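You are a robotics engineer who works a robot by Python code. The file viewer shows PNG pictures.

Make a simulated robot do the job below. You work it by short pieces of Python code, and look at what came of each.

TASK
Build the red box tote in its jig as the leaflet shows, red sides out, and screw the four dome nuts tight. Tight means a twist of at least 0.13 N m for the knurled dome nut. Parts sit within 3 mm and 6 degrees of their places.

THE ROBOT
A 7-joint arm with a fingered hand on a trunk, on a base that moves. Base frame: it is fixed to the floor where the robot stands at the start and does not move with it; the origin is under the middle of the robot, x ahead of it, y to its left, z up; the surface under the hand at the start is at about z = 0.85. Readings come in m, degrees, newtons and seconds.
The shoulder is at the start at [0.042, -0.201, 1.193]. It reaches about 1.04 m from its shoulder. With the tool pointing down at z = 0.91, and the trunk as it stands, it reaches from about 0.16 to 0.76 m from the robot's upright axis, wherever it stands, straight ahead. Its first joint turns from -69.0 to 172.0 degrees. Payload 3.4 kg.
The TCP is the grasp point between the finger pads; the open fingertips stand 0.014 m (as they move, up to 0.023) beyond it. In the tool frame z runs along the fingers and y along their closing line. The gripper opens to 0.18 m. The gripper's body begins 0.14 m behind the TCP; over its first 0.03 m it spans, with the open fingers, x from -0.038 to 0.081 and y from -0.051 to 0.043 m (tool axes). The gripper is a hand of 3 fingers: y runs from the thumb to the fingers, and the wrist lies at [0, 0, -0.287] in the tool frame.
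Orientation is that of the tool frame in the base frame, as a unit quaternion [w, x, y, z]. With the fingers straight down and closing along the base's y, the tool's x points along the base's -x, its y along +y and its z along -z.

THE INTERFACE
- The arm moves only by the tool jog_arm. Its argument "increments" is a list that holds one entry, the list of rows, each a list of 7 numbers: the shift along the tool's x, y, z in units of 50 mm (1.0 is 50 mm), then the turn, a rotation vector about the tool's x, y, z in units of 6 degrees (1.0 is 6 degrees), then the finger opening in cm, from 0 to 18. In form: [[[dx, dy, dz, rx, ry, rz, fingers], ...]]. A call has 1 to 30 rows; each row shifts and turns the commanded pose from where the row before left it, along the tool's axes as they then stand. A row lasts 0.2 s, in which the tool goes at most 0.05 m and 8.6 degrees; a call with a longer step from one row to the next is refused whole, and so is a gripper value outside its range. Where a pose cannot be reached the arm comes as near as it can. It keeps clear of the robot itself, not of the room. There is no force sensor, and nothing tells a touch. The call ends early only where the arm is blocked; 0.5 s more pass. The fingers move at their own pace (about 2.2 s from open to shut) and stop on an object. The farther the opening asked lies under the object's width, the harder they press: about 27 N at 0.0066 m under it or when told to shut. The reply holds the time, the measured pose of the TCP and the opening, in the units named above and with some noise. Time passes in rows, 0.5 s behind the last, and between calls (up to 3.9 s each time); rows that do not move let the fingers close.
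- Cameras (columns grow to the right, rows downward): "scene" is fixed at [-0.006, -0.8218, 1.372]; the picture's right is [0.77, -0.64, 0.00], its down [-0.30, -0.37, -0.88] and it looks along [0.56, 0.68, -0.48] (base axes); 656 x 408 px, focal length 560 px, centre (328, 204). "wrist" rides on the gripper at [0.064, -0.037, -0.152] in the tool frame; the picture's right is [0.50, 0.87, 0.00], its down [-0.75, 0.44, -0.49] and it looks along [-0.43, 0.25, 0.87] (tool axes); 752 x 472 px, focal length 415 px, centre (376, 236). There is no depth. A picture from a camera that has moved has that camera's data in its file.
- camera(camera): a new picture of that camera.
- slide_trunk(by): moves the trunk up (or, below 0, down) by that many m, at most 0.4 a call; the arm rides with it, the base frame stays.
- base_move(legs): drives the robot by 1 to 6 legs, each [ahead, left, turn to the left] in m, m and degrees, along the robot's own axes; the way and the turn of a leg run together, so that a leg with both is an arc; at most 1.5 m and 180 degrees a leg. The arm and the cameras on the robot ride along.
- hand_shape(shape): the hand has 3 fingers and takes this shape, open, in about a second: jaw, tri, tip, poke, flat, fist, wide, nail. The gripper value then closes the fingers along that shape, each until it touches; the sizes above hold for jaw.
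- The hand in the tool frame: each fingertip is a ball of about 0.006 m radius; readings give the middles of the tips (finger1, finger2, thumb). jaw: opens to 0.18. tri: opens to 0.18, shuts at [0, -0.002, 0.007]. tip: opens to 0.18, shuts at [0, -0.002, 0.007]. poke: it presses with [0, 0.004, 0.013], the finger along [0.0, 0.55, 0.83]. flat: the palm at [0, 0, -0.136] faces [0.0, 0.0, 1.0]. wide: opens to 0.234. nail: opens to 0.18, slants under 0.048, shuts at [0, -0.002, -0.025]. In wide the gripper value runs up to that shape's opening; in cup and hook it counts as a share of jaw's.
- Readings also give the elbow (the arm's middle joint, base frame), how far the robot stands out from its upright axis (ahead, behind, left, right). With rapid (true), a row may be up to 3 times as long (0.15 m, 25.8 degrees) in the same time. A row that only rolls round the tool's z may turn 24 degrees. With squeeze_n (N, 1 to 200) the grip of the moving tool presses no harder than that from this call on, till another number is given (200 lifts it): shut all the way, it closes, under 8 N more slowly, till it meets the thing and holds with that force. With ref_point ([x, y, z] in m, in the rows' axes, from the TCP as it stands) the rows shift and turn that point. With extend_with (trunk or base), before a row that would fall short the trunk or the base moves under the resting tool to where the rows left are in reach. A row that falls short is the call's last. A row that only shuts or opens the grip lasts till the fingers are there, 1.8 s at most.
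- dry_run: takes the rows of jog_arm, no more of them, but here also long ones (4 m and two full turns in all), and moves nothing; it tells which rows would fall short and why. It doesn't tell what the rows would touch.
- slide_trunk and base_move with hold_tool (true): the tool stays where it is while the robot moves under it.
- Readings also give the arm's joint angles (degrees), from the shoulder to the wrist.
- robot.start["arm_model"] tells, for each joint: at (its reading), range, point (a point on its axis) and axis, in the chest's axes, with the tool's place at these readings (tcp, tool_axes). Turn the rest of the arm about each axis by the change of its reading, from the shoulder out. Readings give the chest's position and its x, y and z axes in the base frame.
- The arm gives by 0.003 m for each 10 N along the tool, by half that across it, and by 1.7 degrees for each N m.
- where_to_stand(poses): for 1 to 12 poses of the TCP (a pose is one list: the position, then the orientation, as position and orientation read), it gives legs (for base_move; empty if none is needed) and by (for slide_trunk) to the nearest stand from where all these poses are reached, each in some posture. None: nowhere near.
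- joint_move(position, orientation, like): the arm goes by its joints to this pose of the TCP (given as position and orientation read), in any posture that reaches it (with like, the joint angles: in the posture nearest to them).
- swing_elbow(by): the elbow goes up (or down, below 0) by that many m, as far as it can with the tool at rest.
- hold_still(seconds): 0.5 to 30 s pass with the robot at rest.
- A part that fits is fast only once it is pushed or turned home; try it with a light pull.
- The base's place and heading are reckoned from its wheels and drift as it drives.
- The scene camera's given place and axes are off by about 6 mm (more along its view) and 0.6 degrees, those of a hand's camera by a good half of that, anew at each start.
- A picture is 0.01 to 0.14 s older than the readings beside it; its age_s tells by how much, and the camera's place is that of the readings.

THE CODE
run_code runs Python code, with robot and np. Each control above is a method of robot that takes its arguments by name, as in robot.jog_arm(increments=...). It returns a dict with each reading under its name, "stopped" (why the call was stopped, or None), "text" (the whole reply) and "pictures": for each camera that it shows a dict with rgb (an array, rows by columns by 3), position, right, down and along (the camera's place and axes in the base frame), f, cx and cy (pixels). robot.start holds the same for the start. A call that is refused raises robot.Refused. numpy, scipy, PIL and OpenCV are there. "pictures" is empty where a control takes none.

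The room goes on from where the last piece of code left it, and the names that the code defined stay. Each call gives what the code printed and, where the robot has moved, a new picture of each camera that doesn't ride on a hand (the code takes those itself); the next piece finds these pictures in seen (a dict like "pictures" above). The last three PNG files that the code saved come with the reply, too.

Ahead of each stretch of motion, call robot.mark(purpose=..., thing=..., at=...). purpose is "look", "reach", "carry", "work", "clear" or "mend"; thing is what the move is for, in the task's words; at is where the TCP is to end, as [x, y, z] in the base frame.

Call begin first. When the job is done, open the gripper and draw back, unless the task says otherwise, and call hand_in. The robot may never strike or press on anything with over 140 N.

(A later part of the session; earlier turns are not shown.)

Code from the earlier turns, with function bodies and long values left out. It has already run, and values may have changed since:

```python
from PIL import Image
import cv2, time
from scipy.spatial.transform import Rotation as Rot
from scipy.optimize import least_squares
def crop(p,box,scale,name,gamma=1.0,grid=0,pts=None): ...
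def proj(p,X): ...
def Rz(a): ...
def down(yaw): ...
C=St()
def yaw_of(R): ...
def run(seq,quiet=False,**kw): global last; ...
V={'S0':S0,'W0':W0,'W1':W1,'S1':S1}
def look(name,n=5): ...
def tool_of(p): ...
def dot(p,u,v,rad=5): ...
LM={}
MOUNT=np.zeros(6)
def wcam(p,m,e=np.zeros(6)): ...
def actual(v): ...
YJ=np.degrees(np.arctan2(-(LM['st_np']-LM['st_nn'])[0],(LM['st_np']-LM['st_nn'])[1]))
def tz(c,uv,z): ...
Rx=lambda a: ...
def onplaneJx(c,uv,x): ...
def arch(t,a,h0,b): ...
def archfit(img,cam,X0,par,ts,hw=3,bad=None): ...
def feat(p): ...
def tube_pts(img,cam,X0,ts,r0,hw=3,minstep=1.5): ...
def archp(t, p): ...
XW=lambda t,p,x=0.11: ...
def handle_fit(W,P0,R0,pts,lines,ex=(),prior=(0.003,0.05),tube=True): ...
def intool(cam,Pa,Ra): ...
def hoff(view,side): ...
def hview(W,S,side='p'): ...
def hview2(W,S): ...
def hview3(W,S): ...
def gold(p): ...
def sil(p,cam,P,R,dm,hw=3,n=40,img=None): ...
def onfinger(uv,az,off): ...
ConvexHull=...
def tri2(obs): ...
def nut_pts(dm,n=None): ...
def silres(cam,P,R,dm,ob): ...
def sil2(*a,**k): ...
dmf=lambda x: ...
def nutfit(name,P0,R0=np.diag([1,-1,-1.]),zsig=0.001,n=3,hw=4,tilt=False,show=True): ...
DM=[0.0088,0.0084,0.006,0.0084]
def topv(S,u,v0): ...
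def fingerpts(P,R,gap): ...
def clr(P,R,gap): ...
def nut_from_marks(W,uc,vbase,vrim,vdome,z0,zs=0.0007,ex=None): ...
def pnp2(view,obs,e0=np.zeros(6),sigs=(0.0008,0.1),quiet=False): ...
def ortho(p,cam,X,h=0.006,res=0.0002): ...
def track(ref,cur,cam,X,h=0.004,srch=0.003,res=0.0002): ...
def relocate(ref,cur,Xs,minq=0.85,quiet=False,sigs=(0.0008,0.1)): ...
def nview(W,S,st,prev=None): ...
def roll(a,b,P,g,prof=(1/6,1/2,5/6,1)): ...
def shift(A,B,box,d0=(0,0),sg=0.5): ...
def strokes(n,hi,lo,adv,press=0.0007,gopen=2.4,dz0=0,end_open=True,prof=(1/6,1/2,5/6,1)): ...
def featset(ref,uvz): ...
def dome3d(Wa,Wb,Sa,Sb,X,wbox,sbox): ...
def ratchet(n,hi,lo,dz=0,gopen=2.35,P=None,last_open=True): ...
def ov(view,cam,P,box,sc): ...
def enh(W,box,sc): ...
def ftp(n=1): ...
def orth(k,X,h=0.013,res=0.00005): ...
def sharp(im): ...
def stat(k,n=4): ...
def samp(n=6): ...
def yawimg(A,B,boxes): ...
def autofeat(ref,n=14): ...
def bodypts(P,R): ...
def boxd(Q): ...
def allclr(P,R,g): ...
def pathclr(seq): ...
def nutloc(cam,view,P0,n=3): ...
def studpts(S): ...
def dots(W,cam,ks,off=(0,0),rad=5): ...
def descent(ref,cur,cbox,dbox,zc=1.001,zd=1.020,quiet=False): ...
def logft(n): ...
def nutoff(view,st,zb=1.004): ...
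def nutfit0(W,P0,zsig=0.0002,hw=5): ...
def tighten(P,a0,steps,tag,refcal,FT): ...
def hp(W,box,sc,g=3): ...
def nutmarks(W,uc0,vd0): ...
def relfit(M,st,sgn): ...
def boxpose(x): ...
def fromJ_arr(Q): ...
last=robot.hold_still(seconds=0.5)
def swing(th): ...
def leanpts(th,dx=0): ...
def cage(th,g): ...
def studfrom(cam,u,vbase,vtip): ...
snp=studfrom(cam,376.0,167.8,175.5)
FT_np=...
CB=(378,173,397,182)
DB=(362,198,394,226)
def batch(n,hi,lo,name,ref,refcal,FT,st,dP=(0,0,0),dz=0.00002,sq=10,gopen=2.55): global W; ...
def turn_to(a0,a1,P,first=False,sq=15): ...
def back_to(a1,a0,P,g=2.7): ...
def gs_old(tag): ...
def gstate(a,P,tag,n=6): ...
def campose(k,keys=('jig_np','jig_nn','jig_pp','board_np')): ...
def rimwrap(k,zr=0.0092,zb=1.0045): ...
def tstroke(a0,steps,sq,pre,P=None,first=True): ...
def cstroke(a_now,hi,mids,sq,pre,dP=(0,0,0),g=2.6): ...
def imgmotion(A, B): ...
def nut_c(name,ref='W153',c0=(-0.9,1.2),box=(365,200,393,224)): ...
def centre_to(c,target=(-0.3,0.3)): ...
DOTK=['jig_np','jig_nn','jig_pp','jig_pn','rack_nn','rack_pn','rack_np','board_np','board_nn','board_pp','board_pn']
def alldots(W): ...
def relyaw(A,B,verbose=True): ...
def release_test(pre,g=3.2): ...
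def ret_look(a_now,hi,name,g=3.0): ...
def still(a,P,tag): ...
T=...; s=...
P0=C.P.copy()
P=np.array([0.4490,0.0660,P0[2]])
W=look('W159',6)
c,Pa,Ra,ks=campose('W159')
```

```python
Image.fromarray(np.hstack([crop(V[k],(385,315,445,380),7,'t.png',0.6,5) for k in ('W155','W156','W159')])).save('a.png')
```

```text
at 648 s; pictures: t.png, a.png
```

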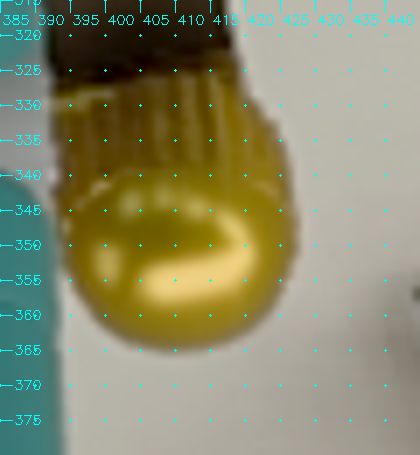

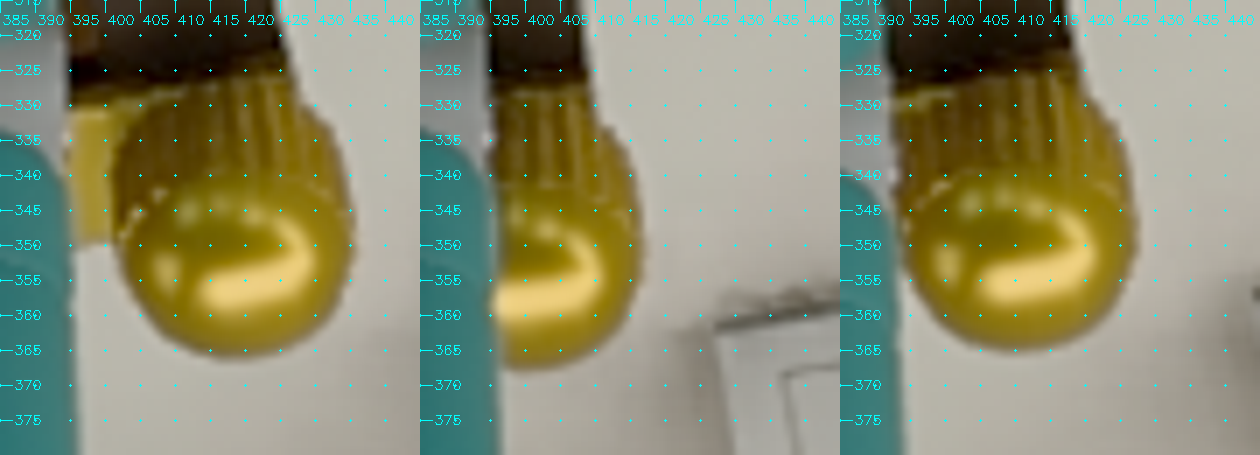

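```python
M2={'W155':((380.3,230.5),(435.7,366.7)),'W156':((377.7,229.2),(417,368.2)),'W159':((375.5,227.7),(427.7,365.3))}
def posefit(k):
    ob=[(kk,uv,0.2) for kk,uv in alldots(V[k]).items()]; c=pnp2(k,ob,sigs=(0.002,0.2),quiet=True); return c,len(ob)
def subedge(W,u,v0,v1):
    col=W['rgb'][v0:v1,int(u)-2:int(u)+3].mean(1); g=np.abs(np.diff(col,axis=0)).sum(1); i=g.argmax(); lo,hi=max(i-2,0),min(i+3,len(g)); return v0+1+(g[lo:hi]*np.arange(lo,hi)).sum()/g[lo:hi].sum()
for k,((u3,v3),(u2,v2)) in M2.items():
    c,n=posefit(k)
    v3s=subedge(V[k],u3,int(v3)-3,int(v3)+4); v2s=subedge(V[k],u2-17.5,int(v2)-3,int(v2)+4)
    def f(x):
        U=proj(c,np.r_[x[:2],x[3]]+nut_pts(DM)); p2=x[:2]+0.0822*np.array([np.cos(x[2]),np.sin(x[2])]); U2=proj(c,np.r_[p2,1.0035]+nut_pts(DM))
        return [(U[:,0].min()+U[:,0].max())/2-u3,U[:,1].max()-v3s,U2[:,0].max()-u2,U2[:,1].max()-v2s]
    x=least_squares(f,np.r_[snp[:2],np.radians(YJ),1.0035],x_scale=[0.001,0.001,0.01,0.001],max_nfev=20).x
    print(k,n,round(v3s,2),round(v2s,2),'nut3-snp',((x[:2]-snp[:2])*1000).round(1),'yaw',np.degrees(x[2]).round(2),'z3-z2',round((x[3]-1.0035)*1000,2))
```

```text
W155 3 229.93 366.48 nut3-snp [ 4.  -1.8] yaw -9.85 z3-z2 -5.3
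W156 5 229.12 367.97 nut3-snp [ 4.  -1.1] yaw -9.87 z3-z2 -4.24
W159 4 227.05 365.21 nut3-snp [ 3.3 -1.2] yaw -9.38 z3-z2 -5.26
at 648 s; pictures: none, as the robot has not moved
```

```python
for k,((u3,v3),(u2,v2)) in M2.items():
    c,n=posefit(k)
    v3s=subedge(V[k],u3,int(v3)-3,int(v3)+4); v2s=subedge(V[k],u2-17.5,int(v2)-3,int(v2)+4)
    def f(x):
        U=proj(c,np.r_[x[:2],x[3]]+nut_pts(DM)); p2=x[:2]+0.0822*np.array([np.cos(x[2]),np.sin(x[2])]); U2=proj(c,np.r_[p2,x[3]]+nut_pts(DM))
        return [(U[:,0].min()+U[:,0].max())/2-u3,U[:,1].max()-v3s,U2[:,0].max()-u2,U2[:,1].max()-v2s]
    x=least_squares(f,np.r_[snp[:2],np.radians(YJ),1.0035],x_scale=[0.001,0.001,0.01,0.001],max_nfev=20).x
    print(k,n,'nut3-snp',((x[:2]-snp[:2])*1000).round(1),'yaw',np.degrees(x[2]).round(2),'z',round(x[3],4), 'tcp z',actual(k)[0][2].round(4))
Image.fromarray(np.hstack([crop(V['R1b'],(340,160,415,240),8,'t.png',0.6,5),crop(V['R1b'],(480,255,555,335),8,'t.png',0.6,5)])).save('a.png')
crop(V['R1b'],(0,0,752,472),1.8,'b.png',0.7);
```

```text
W155 3 nut3-snp [-1.3  0.4] yaw -10.48 z 1.0086 tcp z 1.0171
W156 5 nut3-snp [-0.3  0.3] yaw -10.24 z 1.0077 tcp z 1.0168
W159 4 nut3-snp [-1.9  0.9] yaw -10.01 z 1.0085 tcp z 1.0164
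at 648 s; pictures: t.png, a.png, b.png
```

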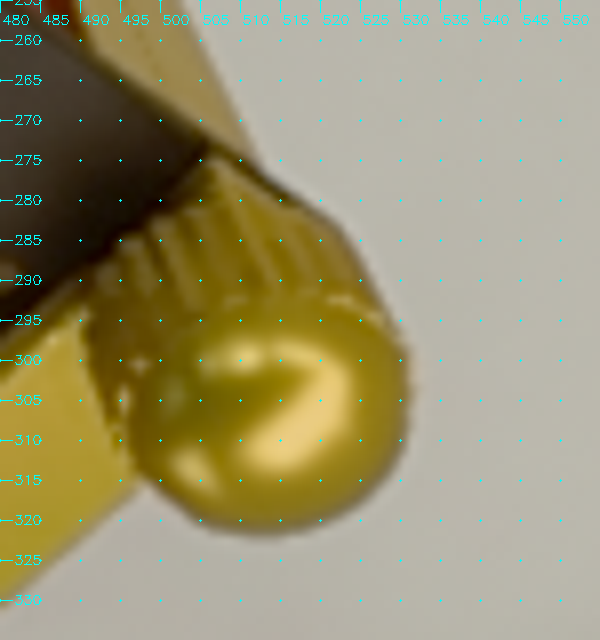

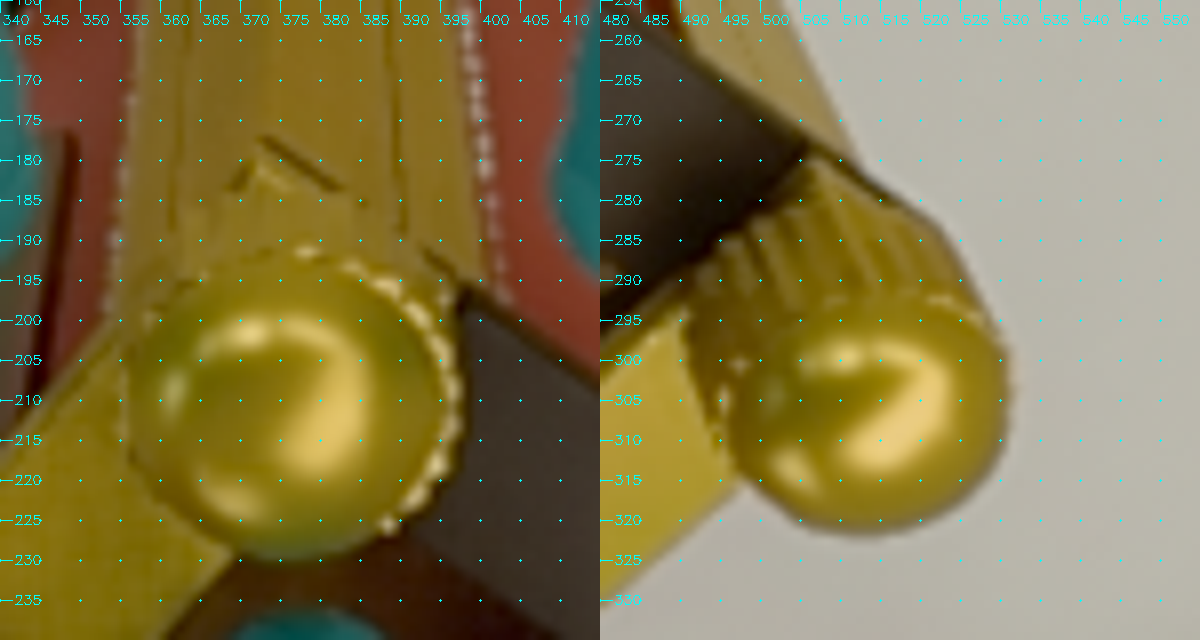

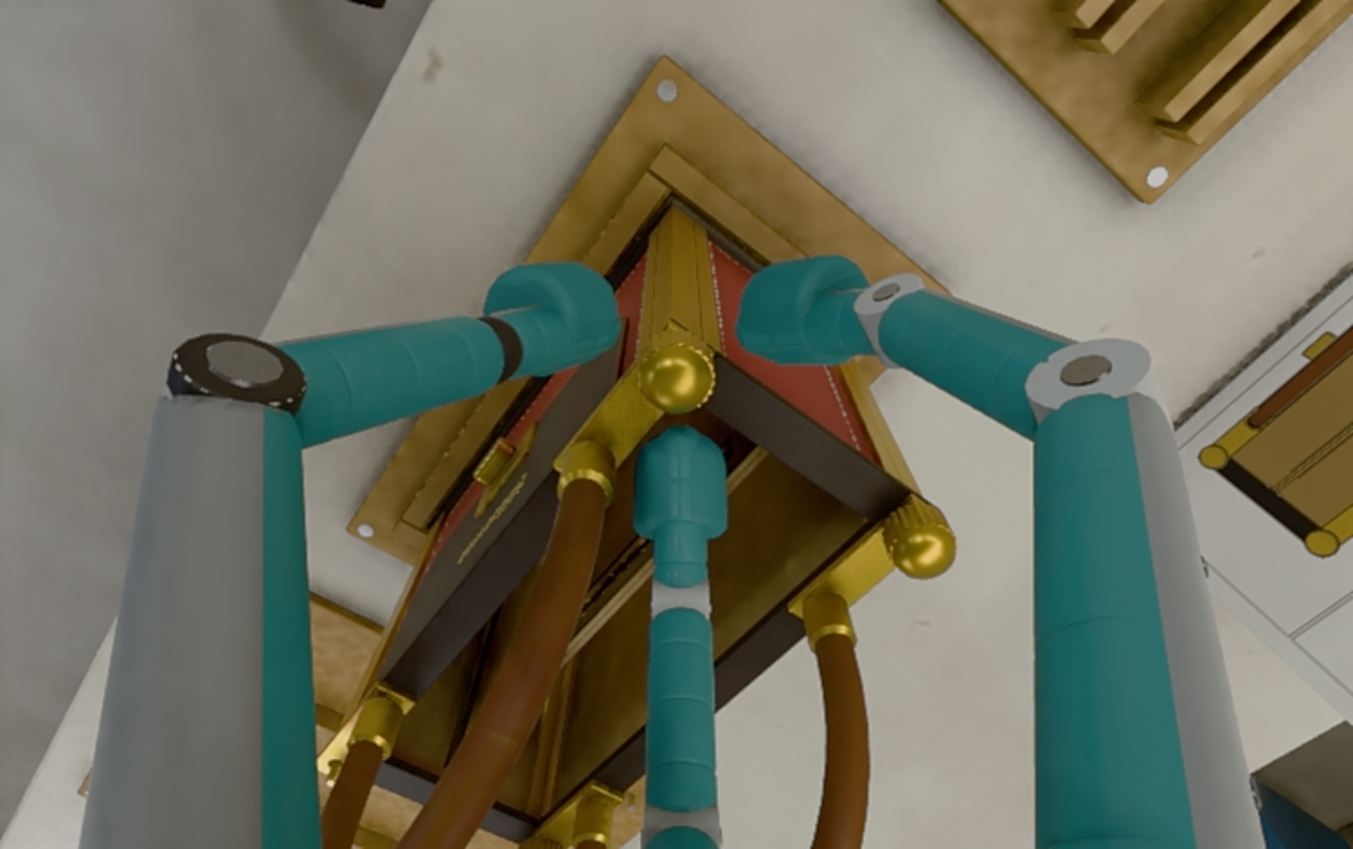

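```python
def fitnut(k,P0,dm0,fixz=True,hw=4,free=(0,1,2)):
    W=V[k]; c,n=posefit(k); P=np.array(P0,float); dm=np.array(dm0,float)
    for it in range(3):
        ob=sil2(W,c,P,np.eye(3),dm,hw=hw if it==0 else 2,n=48)
        def f(y):
            d=dm.copy(); d[1]=y[2]; d[2]=y[3]
            return np.r_[silres(c,np.r_[y[:2],P[2]],np.eye(3),d,ob)/0.4,(y[2]-dm0[1])/0.003,(y[3]-dm0[2])/0.002]
        s=least_squares(f,np.r_[P[:2],dm[1],dm[2]],x_scale=0.001,loss='soft_l1',max_nfev=15); P[:2]=s.x[:2]; dm[1:3]=s.x[2:]
    return c,P,dm,ob
ims=[]
for k in ('R1b','W155','G3f'):
    c,n=posefit(k)
    Pp=np.r_[LM['st_pp'][:2],1.0035]
    U=proj(c,Pp+nut_pts(DM)); uc=(U[:,0].min()+U[:,0].max())/2; vc=(U[:,1].min()+U[:,1].max())/2
    tabs=[Pp+Rz(YJ)@np.array([sx*0.0075,y,0]) for sx in(-1,1) for y in np.linspace(-0.02,0.008,8)]
    pts=np.vstack([U[ConvexHull(U).vertices][::2],U[72:144:4],proj(c,np.array(tabs))])
    ims.append(crop(V[k],(int(uc)-32,int(vc)-35,int(uc)+32,int(vc)+35),7,'t.png',0.6,10,pts))
Image.fromarray(np.hstack(ims)).save('a.png')
```

```text
at 648 s; pictures: t.png, a.png
```

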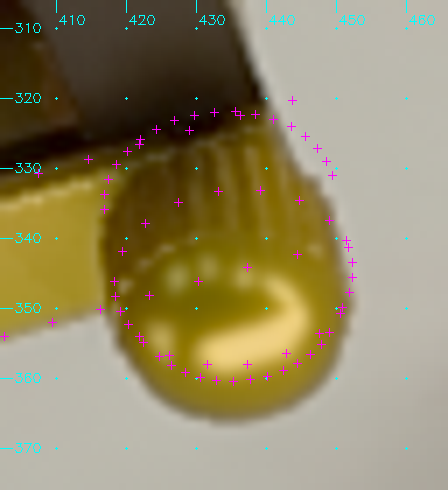

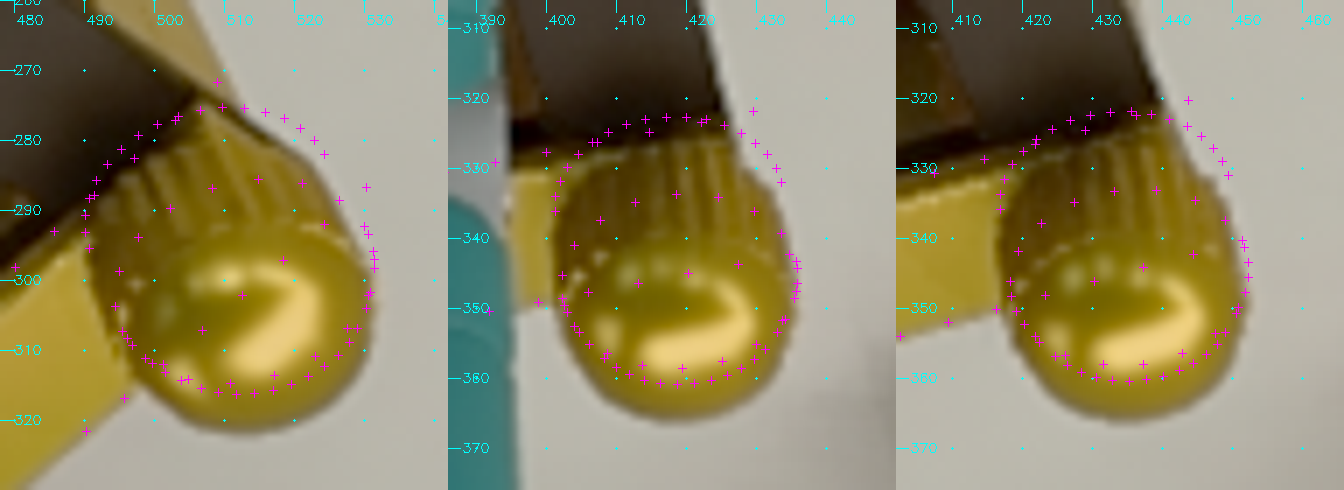

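```python
keys=list(V.keys()); i0=keys.index('W100') if 'W100' in keys else 0
for k in keys[i0:]:
    W=V[k]
    if 'rgb' not in W or W['rgb'].shape[1]!=752: continue
    clk=W.get('read',{}).get('clock')
    c=wcam(W,MOUNT); o=[]
    for st in ('st_pn','st_pp','st_np','st_nn'):
        X=np.r_[LM[st][:2],1.006]; d=X-c['position']
        if d@c['along']<0.03: continue
        u,v=proj(c,X)
        el=np.degrees(np.arcsin(-d[2]/np.linalg.norm(d)))
        if 15<u<737 and 15<v<457 and el<48: o.append('%s(%d,%d) el%d d%d'%(st,u,v,el,np.linalg.norm(d)*1000))
    if o: print(k,clk,*o)
```

```text
W100 241.5 st_nn(366,328) el47 d236
W101 242.5 st_nn(367,334) el47 d233
W102 244.2 st_pp(249,440) el32 d314
W103 246.5 st_nn(368,336) el47 d232
W104 257.5 st_nn(366,341) el46 d231
W105 280.6 st_np(18,335) el33 d298 st_nn(377,340) el46 d230
W106 300.4 st_np(45,358) el33 d304 st_nn(389,341) el46 d231
W107 327.8 st_nn(375,338) el46 d230
W108 367.6 st_np(18,336) el34 d296 st_nn(380,343) el46 d230
T0 368.7 st_np(100,395) el32 d307 st_nn(422,336) el46 d227
T1 370.0 st_np(101,397) el32 d308 st_nn(423,338) el46 d228
T2 371.0 st_pp(45,329) el35 d282 st_np(144,423) el31 d313 st_nn(444,332) el46 d226
T3 372.0 st_pp(82,359) el35 d287 st_np(185,441) el31 d317 st_nn(465,325) el47 d224
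T4 372.8 st_pp(117,387) el33 d294 st_np(225,456) el30 d321 st_nn(480,315) el47 d221
T5 373.7 st_pp(157,409) el33 d300
H0 373.7 st_pp(157,409) el33 d300
H1 374.3 st_pp(157,410) el33 d300
H2 374.9 st_pp(158,409) el33 d300
H3 375.5 st_pp(155,411) el33 d301
H4 376.1 st_pp(155,412) el33 d301
R0 377.6 st_pp(157,407) el33 d299
K0 379.0 st_np(94,395) el32 d307 st_nn(419,340) el46 d228
U0 380.5 st_np(96,389) el32 d307 st_nn(419,335) el46 d228
U1 381.5 st_pp(33,322) el35 d284 st_np(132,419) el31 d315 st_nn(433,334) el46 d228
U2 382.3 st_pp(70,354) el35 d288 st_np(174,438) el31 d317 st_nn(456,326) el47 d226
U3 383.2 st_pp(110,383) el34 d294 st_np(218,453) el30 d321 st_nn(476,316) el47 d223
U4 384.1 st_pp(149,406) el33 d298
U5 384.6 st_pp(149,406) el33 d298
U6 385.7 st_pp(151,412) el33 d300
W113 395.4 st_pn(507,415) el35 d328 st_nn(401,448) el33 d347
W114 396.5 st_pn(516,435) el33 d318
W115 397.2 st_pn(517,438) el32 d315
W116 400.8 st_pn(520,439) el32 d310
W117 427.2 st_pn(521,440) el32 d312
W118 441.4 st_pn(521,445) el32 d310
W119 441.4 st_pn(521,445) el32 d310
W120 442.8 st_pn(628,396) el33 d300 st_np(274,316) el47 d224
V0 445.6 st_pn(676,375) el33 d298 st_np(303,330) el47 d226 st_nn(570,452) el30 d325
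W121 445.6 st_pn(676,375) el33 d298 st_np(303,330) el47 d226 st_nn(570,452) el30 d325
W122 447.1 st_pn(633,398) el33 d299 st_np(276,317) el47 d222
X0 449.1 st_pn(640,388) el33 d293
X1 450.1 st_pn(682,358) el34 d288 st_np(295,324) el47 d221 st_nn(576,441) el31 d316
X2 451.2 st_pn(716,324) el35 d283 st_np(314,332) el46 d225 st_nn(616,420) el31 d313
X3 452.1 st_np(336,342) el46 d225 st_nn(662,401) el32 d307
X4 453.1 st_np(356,342) el46 d226 st_nn(701,370) el32 d302
X4b 453.1 st_np(356,342) el46 d226 st_nn(701,370) el32 d302
X5 454.6 st_np(358,339) el46 d226 st_nn(705,365) el33 d301
Y0 456.2 st_pn(630,393) el33 d296
Y0b 456.2 st_pn(630,393) el33 d296
Y1 457.7 st_pn(629,397) el33 d298 st_np(273,312) el47 d220
Y2 458.5 st_pn(646,383) el33 d295 st_np(280,316) el47 d221 st_nn(537,453) el30 d322
Y3 459.5 st_pn(666,370) el34 d293 st_np(292,319) el47 d223 st_nn(559,446) el31 d321
Y4 460.6 st_pn(692,353) el34 d290 st_np(305,322) el47 d223 st_nn(585,437) el31 d318
Y5 461.4 st_pn(704,342) el35 d287 st_np(310,330) el47 d226 st_nn(602,431) el31 d317
W130 461.4 st_pn(704,342) el34 d286 st_np(309,332) el46 d225 st_nn(601,432) el31 d316
W131 472.4 st_pn(697,372) el30 d284 st_np(301,350) el38 d234 st_nn(589,444) el26 d322
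W132 477.9 st_pn(668,420) el22 d290 st_pp(336,301) el36 d186 st_np(287,376) el25 d256
W135 489.2 st_pn(626,395) el33 d296
Z0 490.5 st_pn(625,396) el33 d298
Z0b 490.5 st_pn(625,396) el33 d298
Z1 491.4 st_pn(653,378) el33 d295 st_np(285,321) el47 d222 st_nn(547,451) el30 d322
Z2 492.3 st_pn(682,357) el34 d290 st_np(299,326) el47 d224 st_nn(578,440) el31 d319
Z3 493.3 st_pn(712,334) el35 d286 st_np(314,333) el46 d225 st_nn(611,427) el31 d316
Z4 494.4 st_pn(735,302) el36 d279 st_np(326,336) el46 d230 st_nn(640,406) el32 d311
W140 494.4 st_pn(731,297) el37 d280 st_np(327,332) el47 d231 st_nn(638,401) el32 d312
W141 496.4 st_pn(674,317) el38 d319 st_nn(588,399) el34 d348
W146 511.4 st_pn(44,305) el37 d314
W147 512.6 st_pn(23,332) el34 d302 st_pp(375,328) el46 d238
W148 513.2 st_pn(18,336) el34 d299 st_pp(376,333) el45 d235
W149 516.8 st_pn(16,339) el33 d301 st_pp(373,342) el46 d232
W150 535.7 st_pn(21,343) el33 d300 st_pp(377,340) el46 d230
W150b 535.7 st_pn(21,343) el33 d300 st_pp(377,340) el46 d230
W151 557.5 st_pn(20,341) el33 d300 st_pp(376,339) el46 d230
W152 576.2 st_pn(20,342) el33 d299 st_pp(378,339) el46 d229
W153 587.1 st_pn(20,341) el33 d298 st_pp(379,340) el46 d229
G3a 588.9 st_pn(169,437) el31 d320 st_pp(450,329) el47 d226 st_nn(66,354) el34 d291
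G3b 589.9 st_nn(194,431) el32 d306
G3c 594.8 st_pn(145,426) el31 d316 st_pp(439,331) el46 d225 st_nn(43,335) el34 d286
G3d 595.8 st_pn(220,454) el30 d322 st_nn(112,386) el33 d296
G3e 596.9 st_nn(183,421) el32 d303
W154 599.6 st_pn(16,336) el33 d299 st_pp(375,339) el46 d229
G3f 602.1 st_pn(133,424) el31 d315 st_pp(435,339) el46 d228 st_nn(34,329) el35 d283
G3g 603.1 st_pn(164,438) el30 d319 st_pp(448,332) el46 d226 st_nn(61,353) el34 d289
G3h 604.3 st_pn(190,449) el30 d322 st_pp(460,327) el46 d225 st_nn(84,372) el34 d293
W155 606.5 st_pn(98,400) el32 d311 st_pp(417,340) el46 d230
G3i 608.3 st_pn(129,416) el31 d314 st_pp(433,334) el46 d228 st_nn(30,319) el35 d282
G3j 609.3 st_pn(162,434) el31 d317 st_pp(449,330) el46 d226 st_nn(60,347) el35 d287
W156 611.6 st_pn(59,376) el32 d305 st_pp(397,339) el46 d228
G40 613.6 st_pn(121,415) el31 d314 st_pp(427,337) el46 d227 st_nn(22,316) el35 d283
G41 614.7 st_pn(174,442) el31 d318 st_pp(455,329) el47 d224 st_nn(69,359) el34 d289
G42 615.7 st_pp(477,316) el47 d222 st_nn(117,391) el33 d297
G43 616.7 st_nn(172,420) el32 d303
G500 620.6 st_pn(166,429) el31 d317 st_pp(450,325) el47 d226 st_nn(63,344) el35 d288
G501 621.8 st_nn(192,424) el32 d305
G510 625.7 st_pn(163,431) el31 d317 st_pp(449,326) el47 d224 st_nn(60,344) el34 d287
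G511 626.9 st_nn(191,427) el32 d306
G520 630.8 st_pn(163,432) el31 d317 st_pp(448,326) el47 d224 st_nn(59,345) el34 d288
G521 632.0 st_nn(191,429) el32 d305
R0a 632.0 st_nn(191,429) el32 d305
R0b 633.2 st_nn(192,430) el32 d305
W157 634.6 st_pp(371,345) el45 d230
G60 636.7 st_pn(158,432) el31 d318 st_pp(446,331) el46 d227 st_nn(56,344) el35 d288
G61 637.6 st_nn(165,417) el32 d303
G62 638.7 st_nn(185,428) el32 d307
R1a 638.7 st_nn(185,428) el32 d307
R1b 641.1 st_nn(187,428) el32 d307
W158 642.5 st_pn(16,341) el33 d298 st_pp(377,344) el46 d229
G70 644.2 st_pn(142,429) el31 d317 st_pp(435,334) el46 d225 st_nn(39,337) el34 d287
G71 645.7 st_pn(166,439) el31 d319 st_pp(445,325) el47 d223 st_nn(61,356) el34 d291
W159 648.1 st_pn(80,391) el32 d309 st_pp(407,339) el46 d228
at 648 s; pictures: none, as the robot has not moved
```

```python
def tile(k,st,z=1.010,h=24,sc=9):
    c=wcam(V[k],MOUNT); u,v=proj(c,np.r_[LM[st][:2],z]); u=int(np.clip(u,h,752-h)); v=int(np.clip(v,h,472-h))
    a=crop(V[k],(u-h,v-h,u+h,v+h),sc,'t.png',0.6,10); cv2.putText(a,k+' '+st,(5,a.shape[0]-8),0,0.6,(255,255,255),2); return a
Image.fromarray(np.vstack([np.hstack([tile(k,s) for k,s in r]) for r in ([('W116','st_pn'),('W117','st_pn'),('W120','st_pn')],[('W135','st_pn'),('W149','st_pn'),('W159','st_pn')],[('W132','st_pn'),('W132','st_pp'),('G41','st_nn')])])).save('a.png')
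```

```text
at 648 s; pictures: t.png, a.png
```

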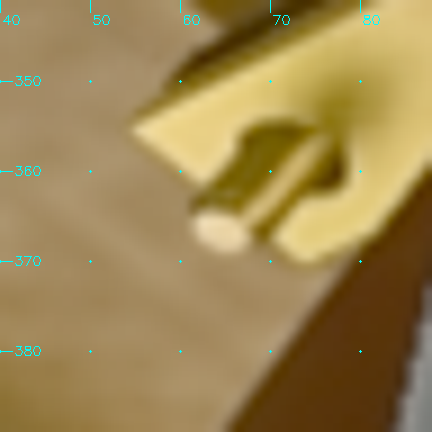

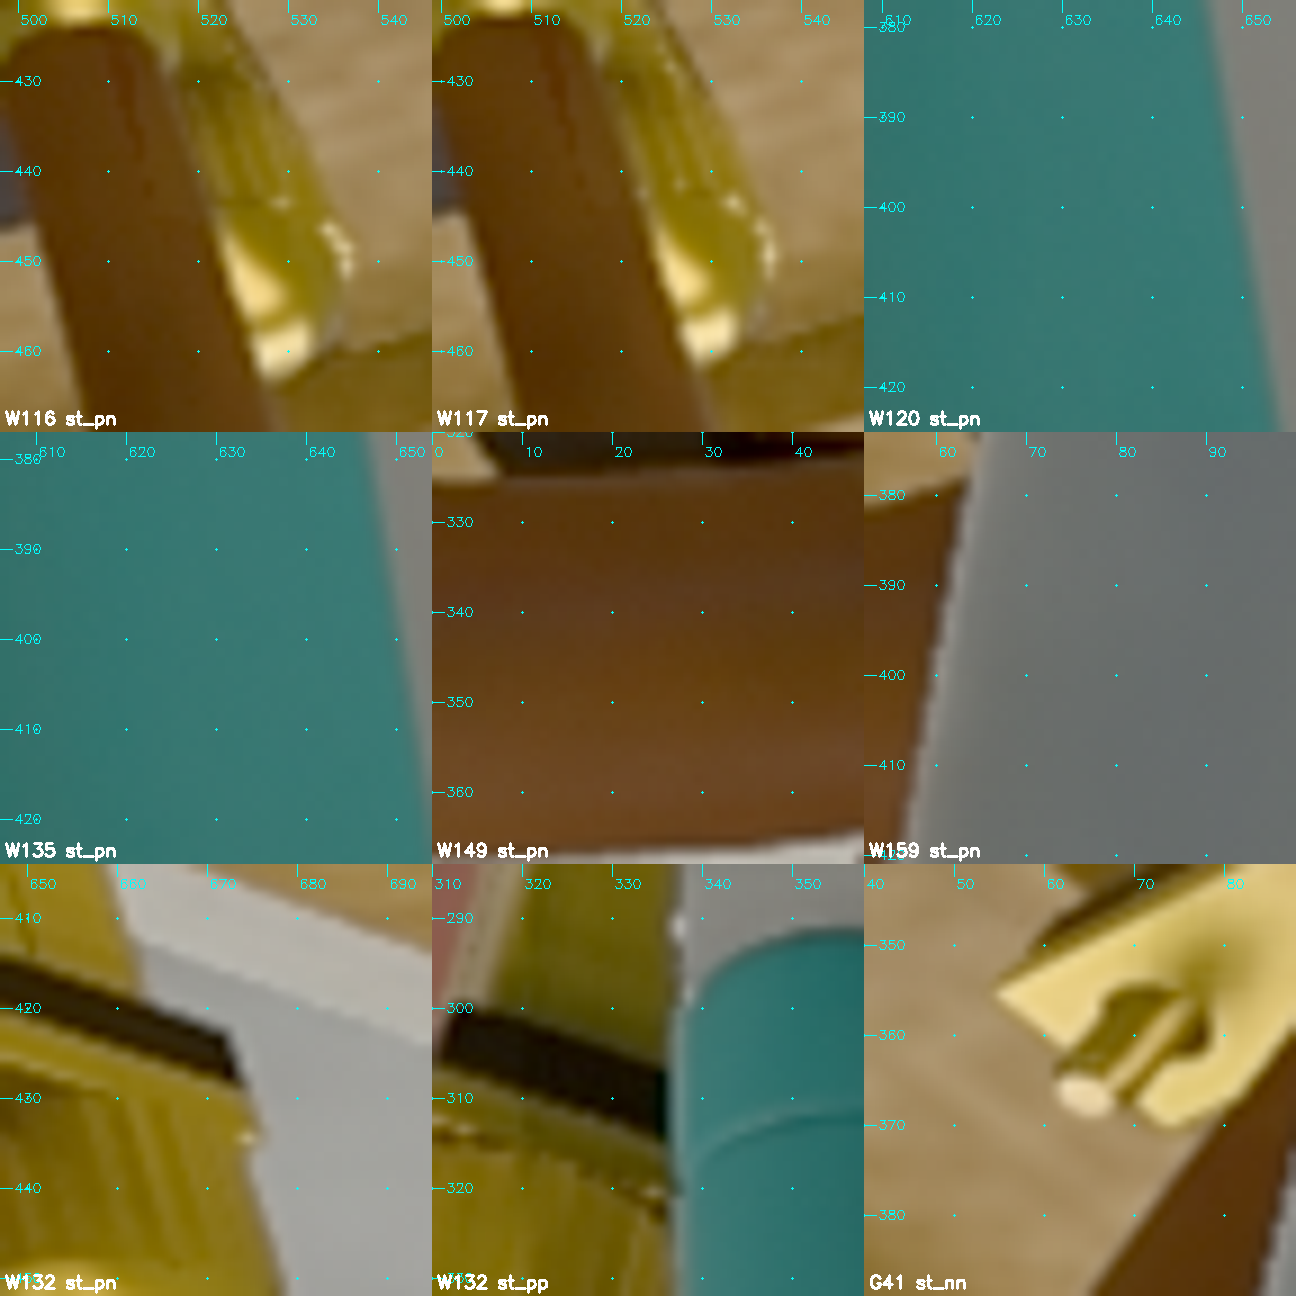

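```python
crop(V['W132'],(0,0,752,472),1.8,'b.png',0.7)
Image.fromarray(np.hstack([crop(V['W132'],(620,400,695,472),9,'t.png',0.6,10),crop(V['W132'],(275,285,350,357),9,'t.png',0.6,10)])).save('a.png')
```

```text
at 648 s; pictures: b.png, t.png, a.png
```

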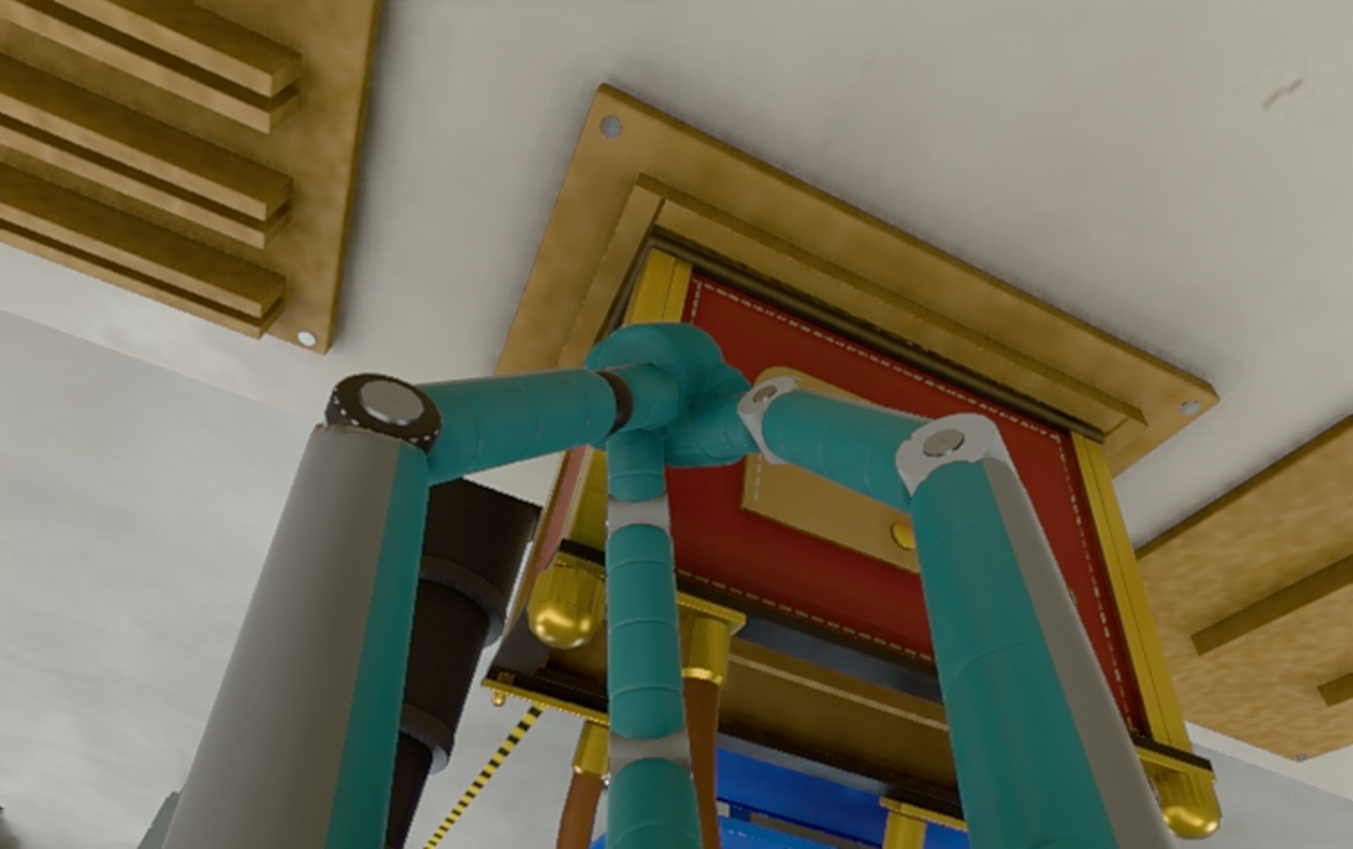

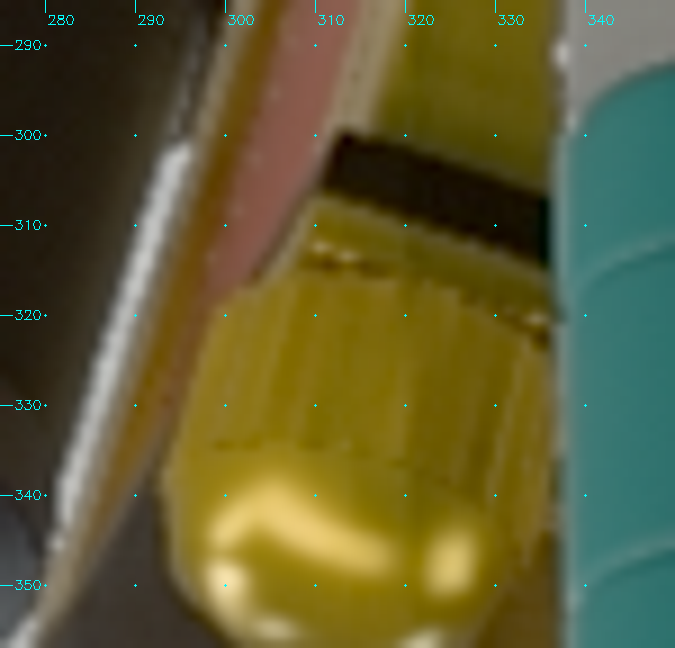

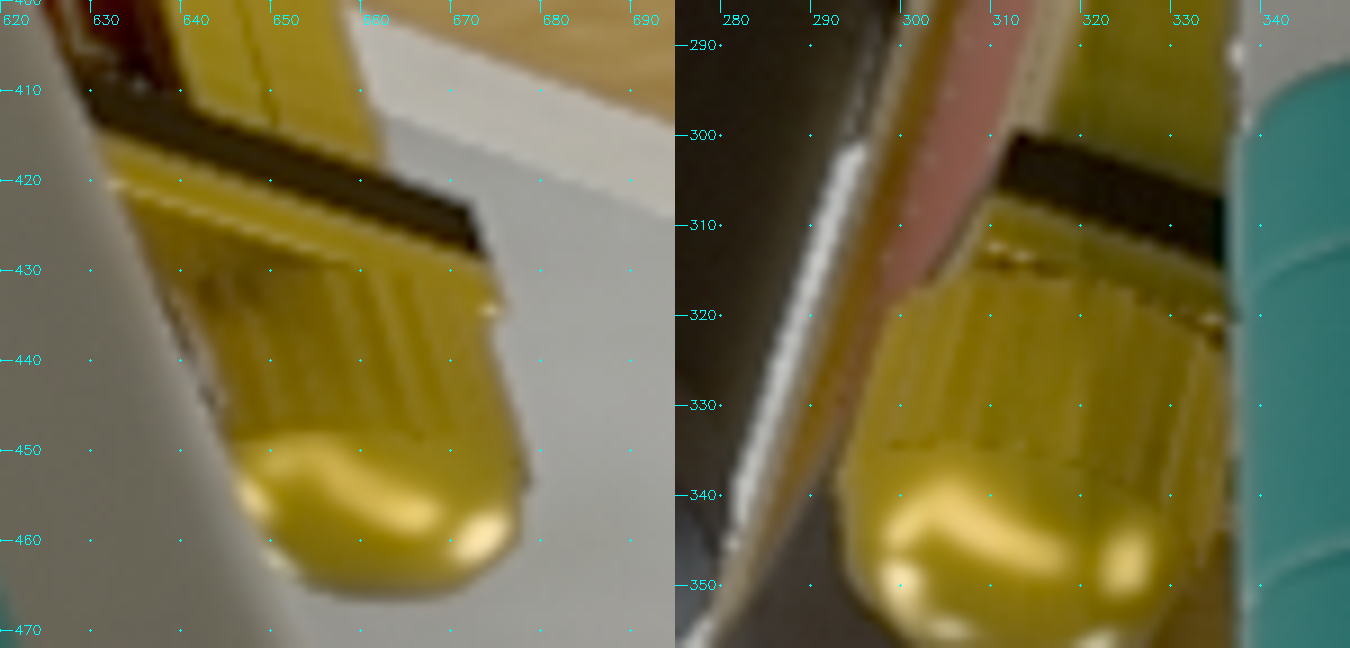

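```python
for k in ['W104','W105','W106','W107','W108','K0','U6','W116','W117','W118','W119','W120','W122','X5','W135','W141']:
    print(k,V[k]['read']['clock'],round(yaw_of(V[k]['cmd'][1]),1),V[k]['cmd'][0].round(4),V[k]['read']['finger_gap'])
def t2(k):
    a=crop(V[k],(345,165,410,240),5,'t.png',0.6,5); cv2.putText(a,k,(5,a.shape[0]-8),0,0.6,(255,255,255),2); return a
Image.fromarray(np.vstack([np.hstack([t2(k) for k in r]) for r in (['W104','W105','W107','W108'],['W116','W117','W119','X5'],['W149','W153','W157','W158'])])).save('a.png')
```

```text
W104 257.5 144.0 [ 0.4966 -0.1389  1.0202] 0.0255
W105 280.6 141.0 [ 0.4968 -0.1369  1.0195] 0.0239
W106 300.4 136.3 [ 0.4963 -0.1369  1.021 ] 0.0245
W107 327.8 141.7 [ 0.496  -0.1367  1.0207] 0.0243
W108 367.6 141.7 [ 0.4962 -0.1365  1.02  ] 0.0234
K0 379.0 127.0 [ 0.4956 -0.1367  1.0178] 0.0243
U6 385.7 95.0 [ 0.4956 -0.1384  1.0178] 0.0242
W116 400.8 -158.3 [0.5284 0.0503 1.0218] 0.0232
W117 427.2 -158.3 [0.5284 0.0503 1.0216] 0.0233
W118 441.4 -158.3 [0.5287 0.0503 1.0195] 0.0234
W119 441.4 -158.3 [0.5287 0.0503 1.0195] 0.0234
W120 442.8 180.0 [0.5293 0.0506 1.0178] 0.0291
W122 447.1 180.0 [0.5289 0.0514 1.0173] 0.0294
X5 454.6 146.0 [0.5271 0.049  1.0173] 0.0249
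W135 489.2 -179.0 [0.5266 0.0501 1.0175] 0.0302
W141 496.4 165.0 [0.5402 0.0613 1.0521] 0.0407
at 648 s; pictures: t.png, a.png
```

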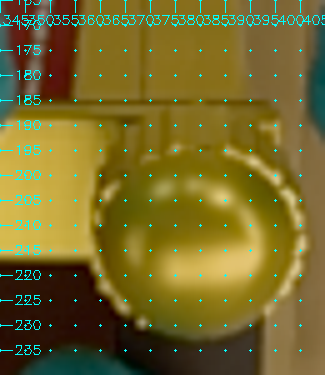

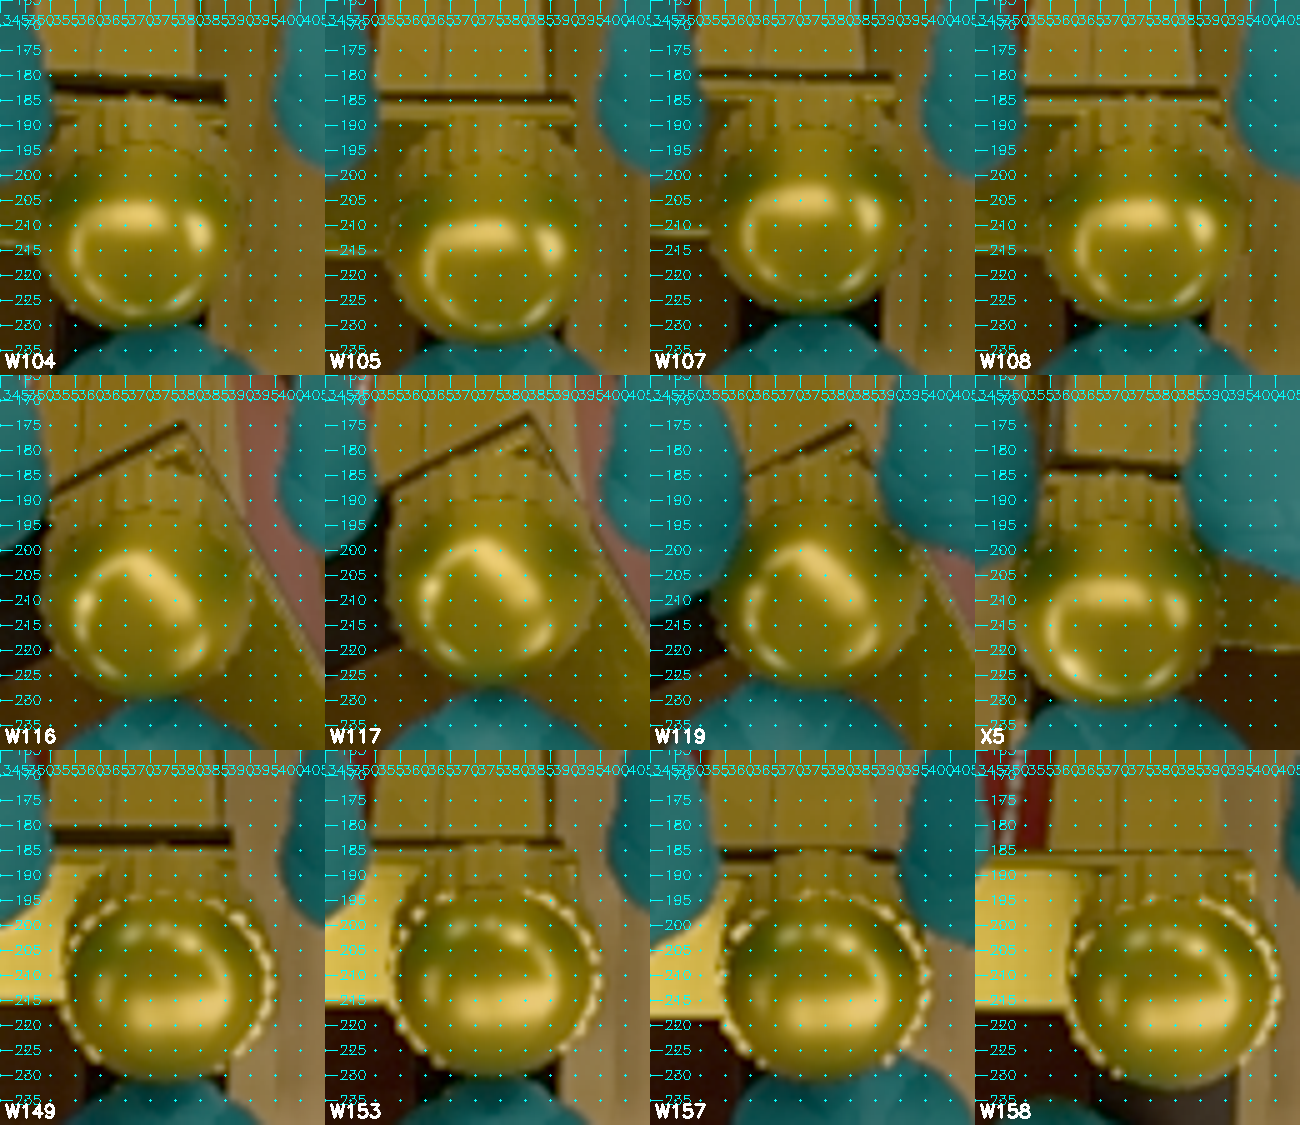

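```python
def mstroke(hi,mids,sq,pre,P,g=3.0,rel=True):
    a0=yaw_of(C.R); a0=hi+((a0-hi+180)%360-180); seq=[]
    if abs(a0-hi)>1 or np.linalg.norm(P-C.P)>1e-4:
        n=max(1,int(np.ceil(abs(hi-a0)/14)))
        for k in range(1,n+1):
            f=k/n; f=0.5*f+0.5*(0.5-0.5*np.cos(np.pi*f)); seq.append((C.P+(P-C.P)*f,down(a0+(hi-a0)*f),C.g if k<n else 2.6))
    a=hi; out=[]; bad=False
    for i,b in enumerate(mids):
        run(seq+turn_to(a,b,P,i==0),quiet=True,squeeze_n=sq); seq=[]; a=b
        s=still(b,P,pre+str(i)); out.append(pre+str(i))
        bad=s['gaps'].max()>152 or s['gaps'].min()<80 or s['side'][:2].sum()<-7 or s['side'].min()<-5.2
        if bad: break
    A=V[out[-1]]; qa=last['joint angles']
    run([(C.P.copy(),C.R,g)],quiet=True); look(pre+'r',3); B=look(pre+'r',5)
    print('  release dq',np.round(np.array(last['joint angles'])-qa,1),'rad',ftp()[1],end=' '); y=relyaw(A,B)
    return bad,out,y
P3=np.array([0.4484,0.0652,1.0188]); T=[]
for j in range(3):
    bad,o,y=mstroke(316,[294,271.5],12,'G8%d'%j,P3); T+=o
    if bad: break
Image.fromarray(np.hstack([crop(V[k],(352,185,405,238),4.7,'t.png',0.6,10) for k in T])).save('a.png')
```

```text
psi 294 lag 0.08 0.04 err [0.9 0.8 0. ] R 13.0 centre [-0.1  0. ] gaps [120. 121. 118.] side [-0.1 -0.1  0.2] z [4.7 6.9 5.8] j7+psi 156.9
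psi 271.5 lag 0.44 0.4 err [ 0.8  2.2 -1.2] R 13.2 centre [-0.3  0.2] gaps [111. 133. 116.] side [-0.1 -2.5  0.2] z [4.7 4.8 5.8] j7+psi 156.8
  release dq [ 0.   0.  -0.1 -0.1  0.   0.1  0. ] rad [20.8 20.6 21.1] ['jig_np', 'rack_pn'] dP [ 0.13 -0.75 -0.11] drot [-0.037  0.028 -0.144] +- 0.034 res 0.2
psi 294 lag 0.34 0.19 err [ 0.7  1.1 -2.8] R 12.5 centre [ 0.5 -0.5] gaps [117. 128. 115.] side [-2.7 -2.5 -0.4] z [6.3 5.5 5.1] j7+psi 156.8
psi 271.5 lag 0.28 0.31 err [ 1.6  0.7 -0.4] R 12.2 centre [-0.8 -1.4] gaps [ 94. 141. 125.] side [ 0.5 -2.5 -0.6] z [5.8 5.5 4.7] j7+psi 156.5
  release dq [ 0.  -0.1  0.   0.   0.   0.   0.2] rad [20.5 21.2 20.4] ['jig_np', 'rack_pn'] dP [-0.9  -0.35 -0.24] drot [ 0.029 -0.066 -0.174] +- 0.034 res 0.1
psi 294 lag 0.34 0.38 err [ 2.   1.  -0.6] R 12.3 centre [-0.9 -0.7] gaps [112. 141. 107.] side [-1.9 -2.5  0.1] z [6.3 5.2 5.4] j7+psi 156.5
psi 271.5 lag 0.44 0.49 err [ 1.5  1.3 -2.2] R 12.5 centre [-0.2 -0.4] gaps [112. 135. 113.] side [-1.4 -2.5  0.1] z [6.6 5.2 5.4] j7+psi 156.4
  release dq [ 0.   0.   0.  -0.1  0.   0.   0.2] rad [20.9 21.5 20.4] ['jig_np', 'rack_pn'] dP [-0.22 -0.48 -0.01] drot [-0.009  0.02  -0.327] +- 0.033 res 0.0
at 663 s; pictures: scene, t.png, a.png
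```

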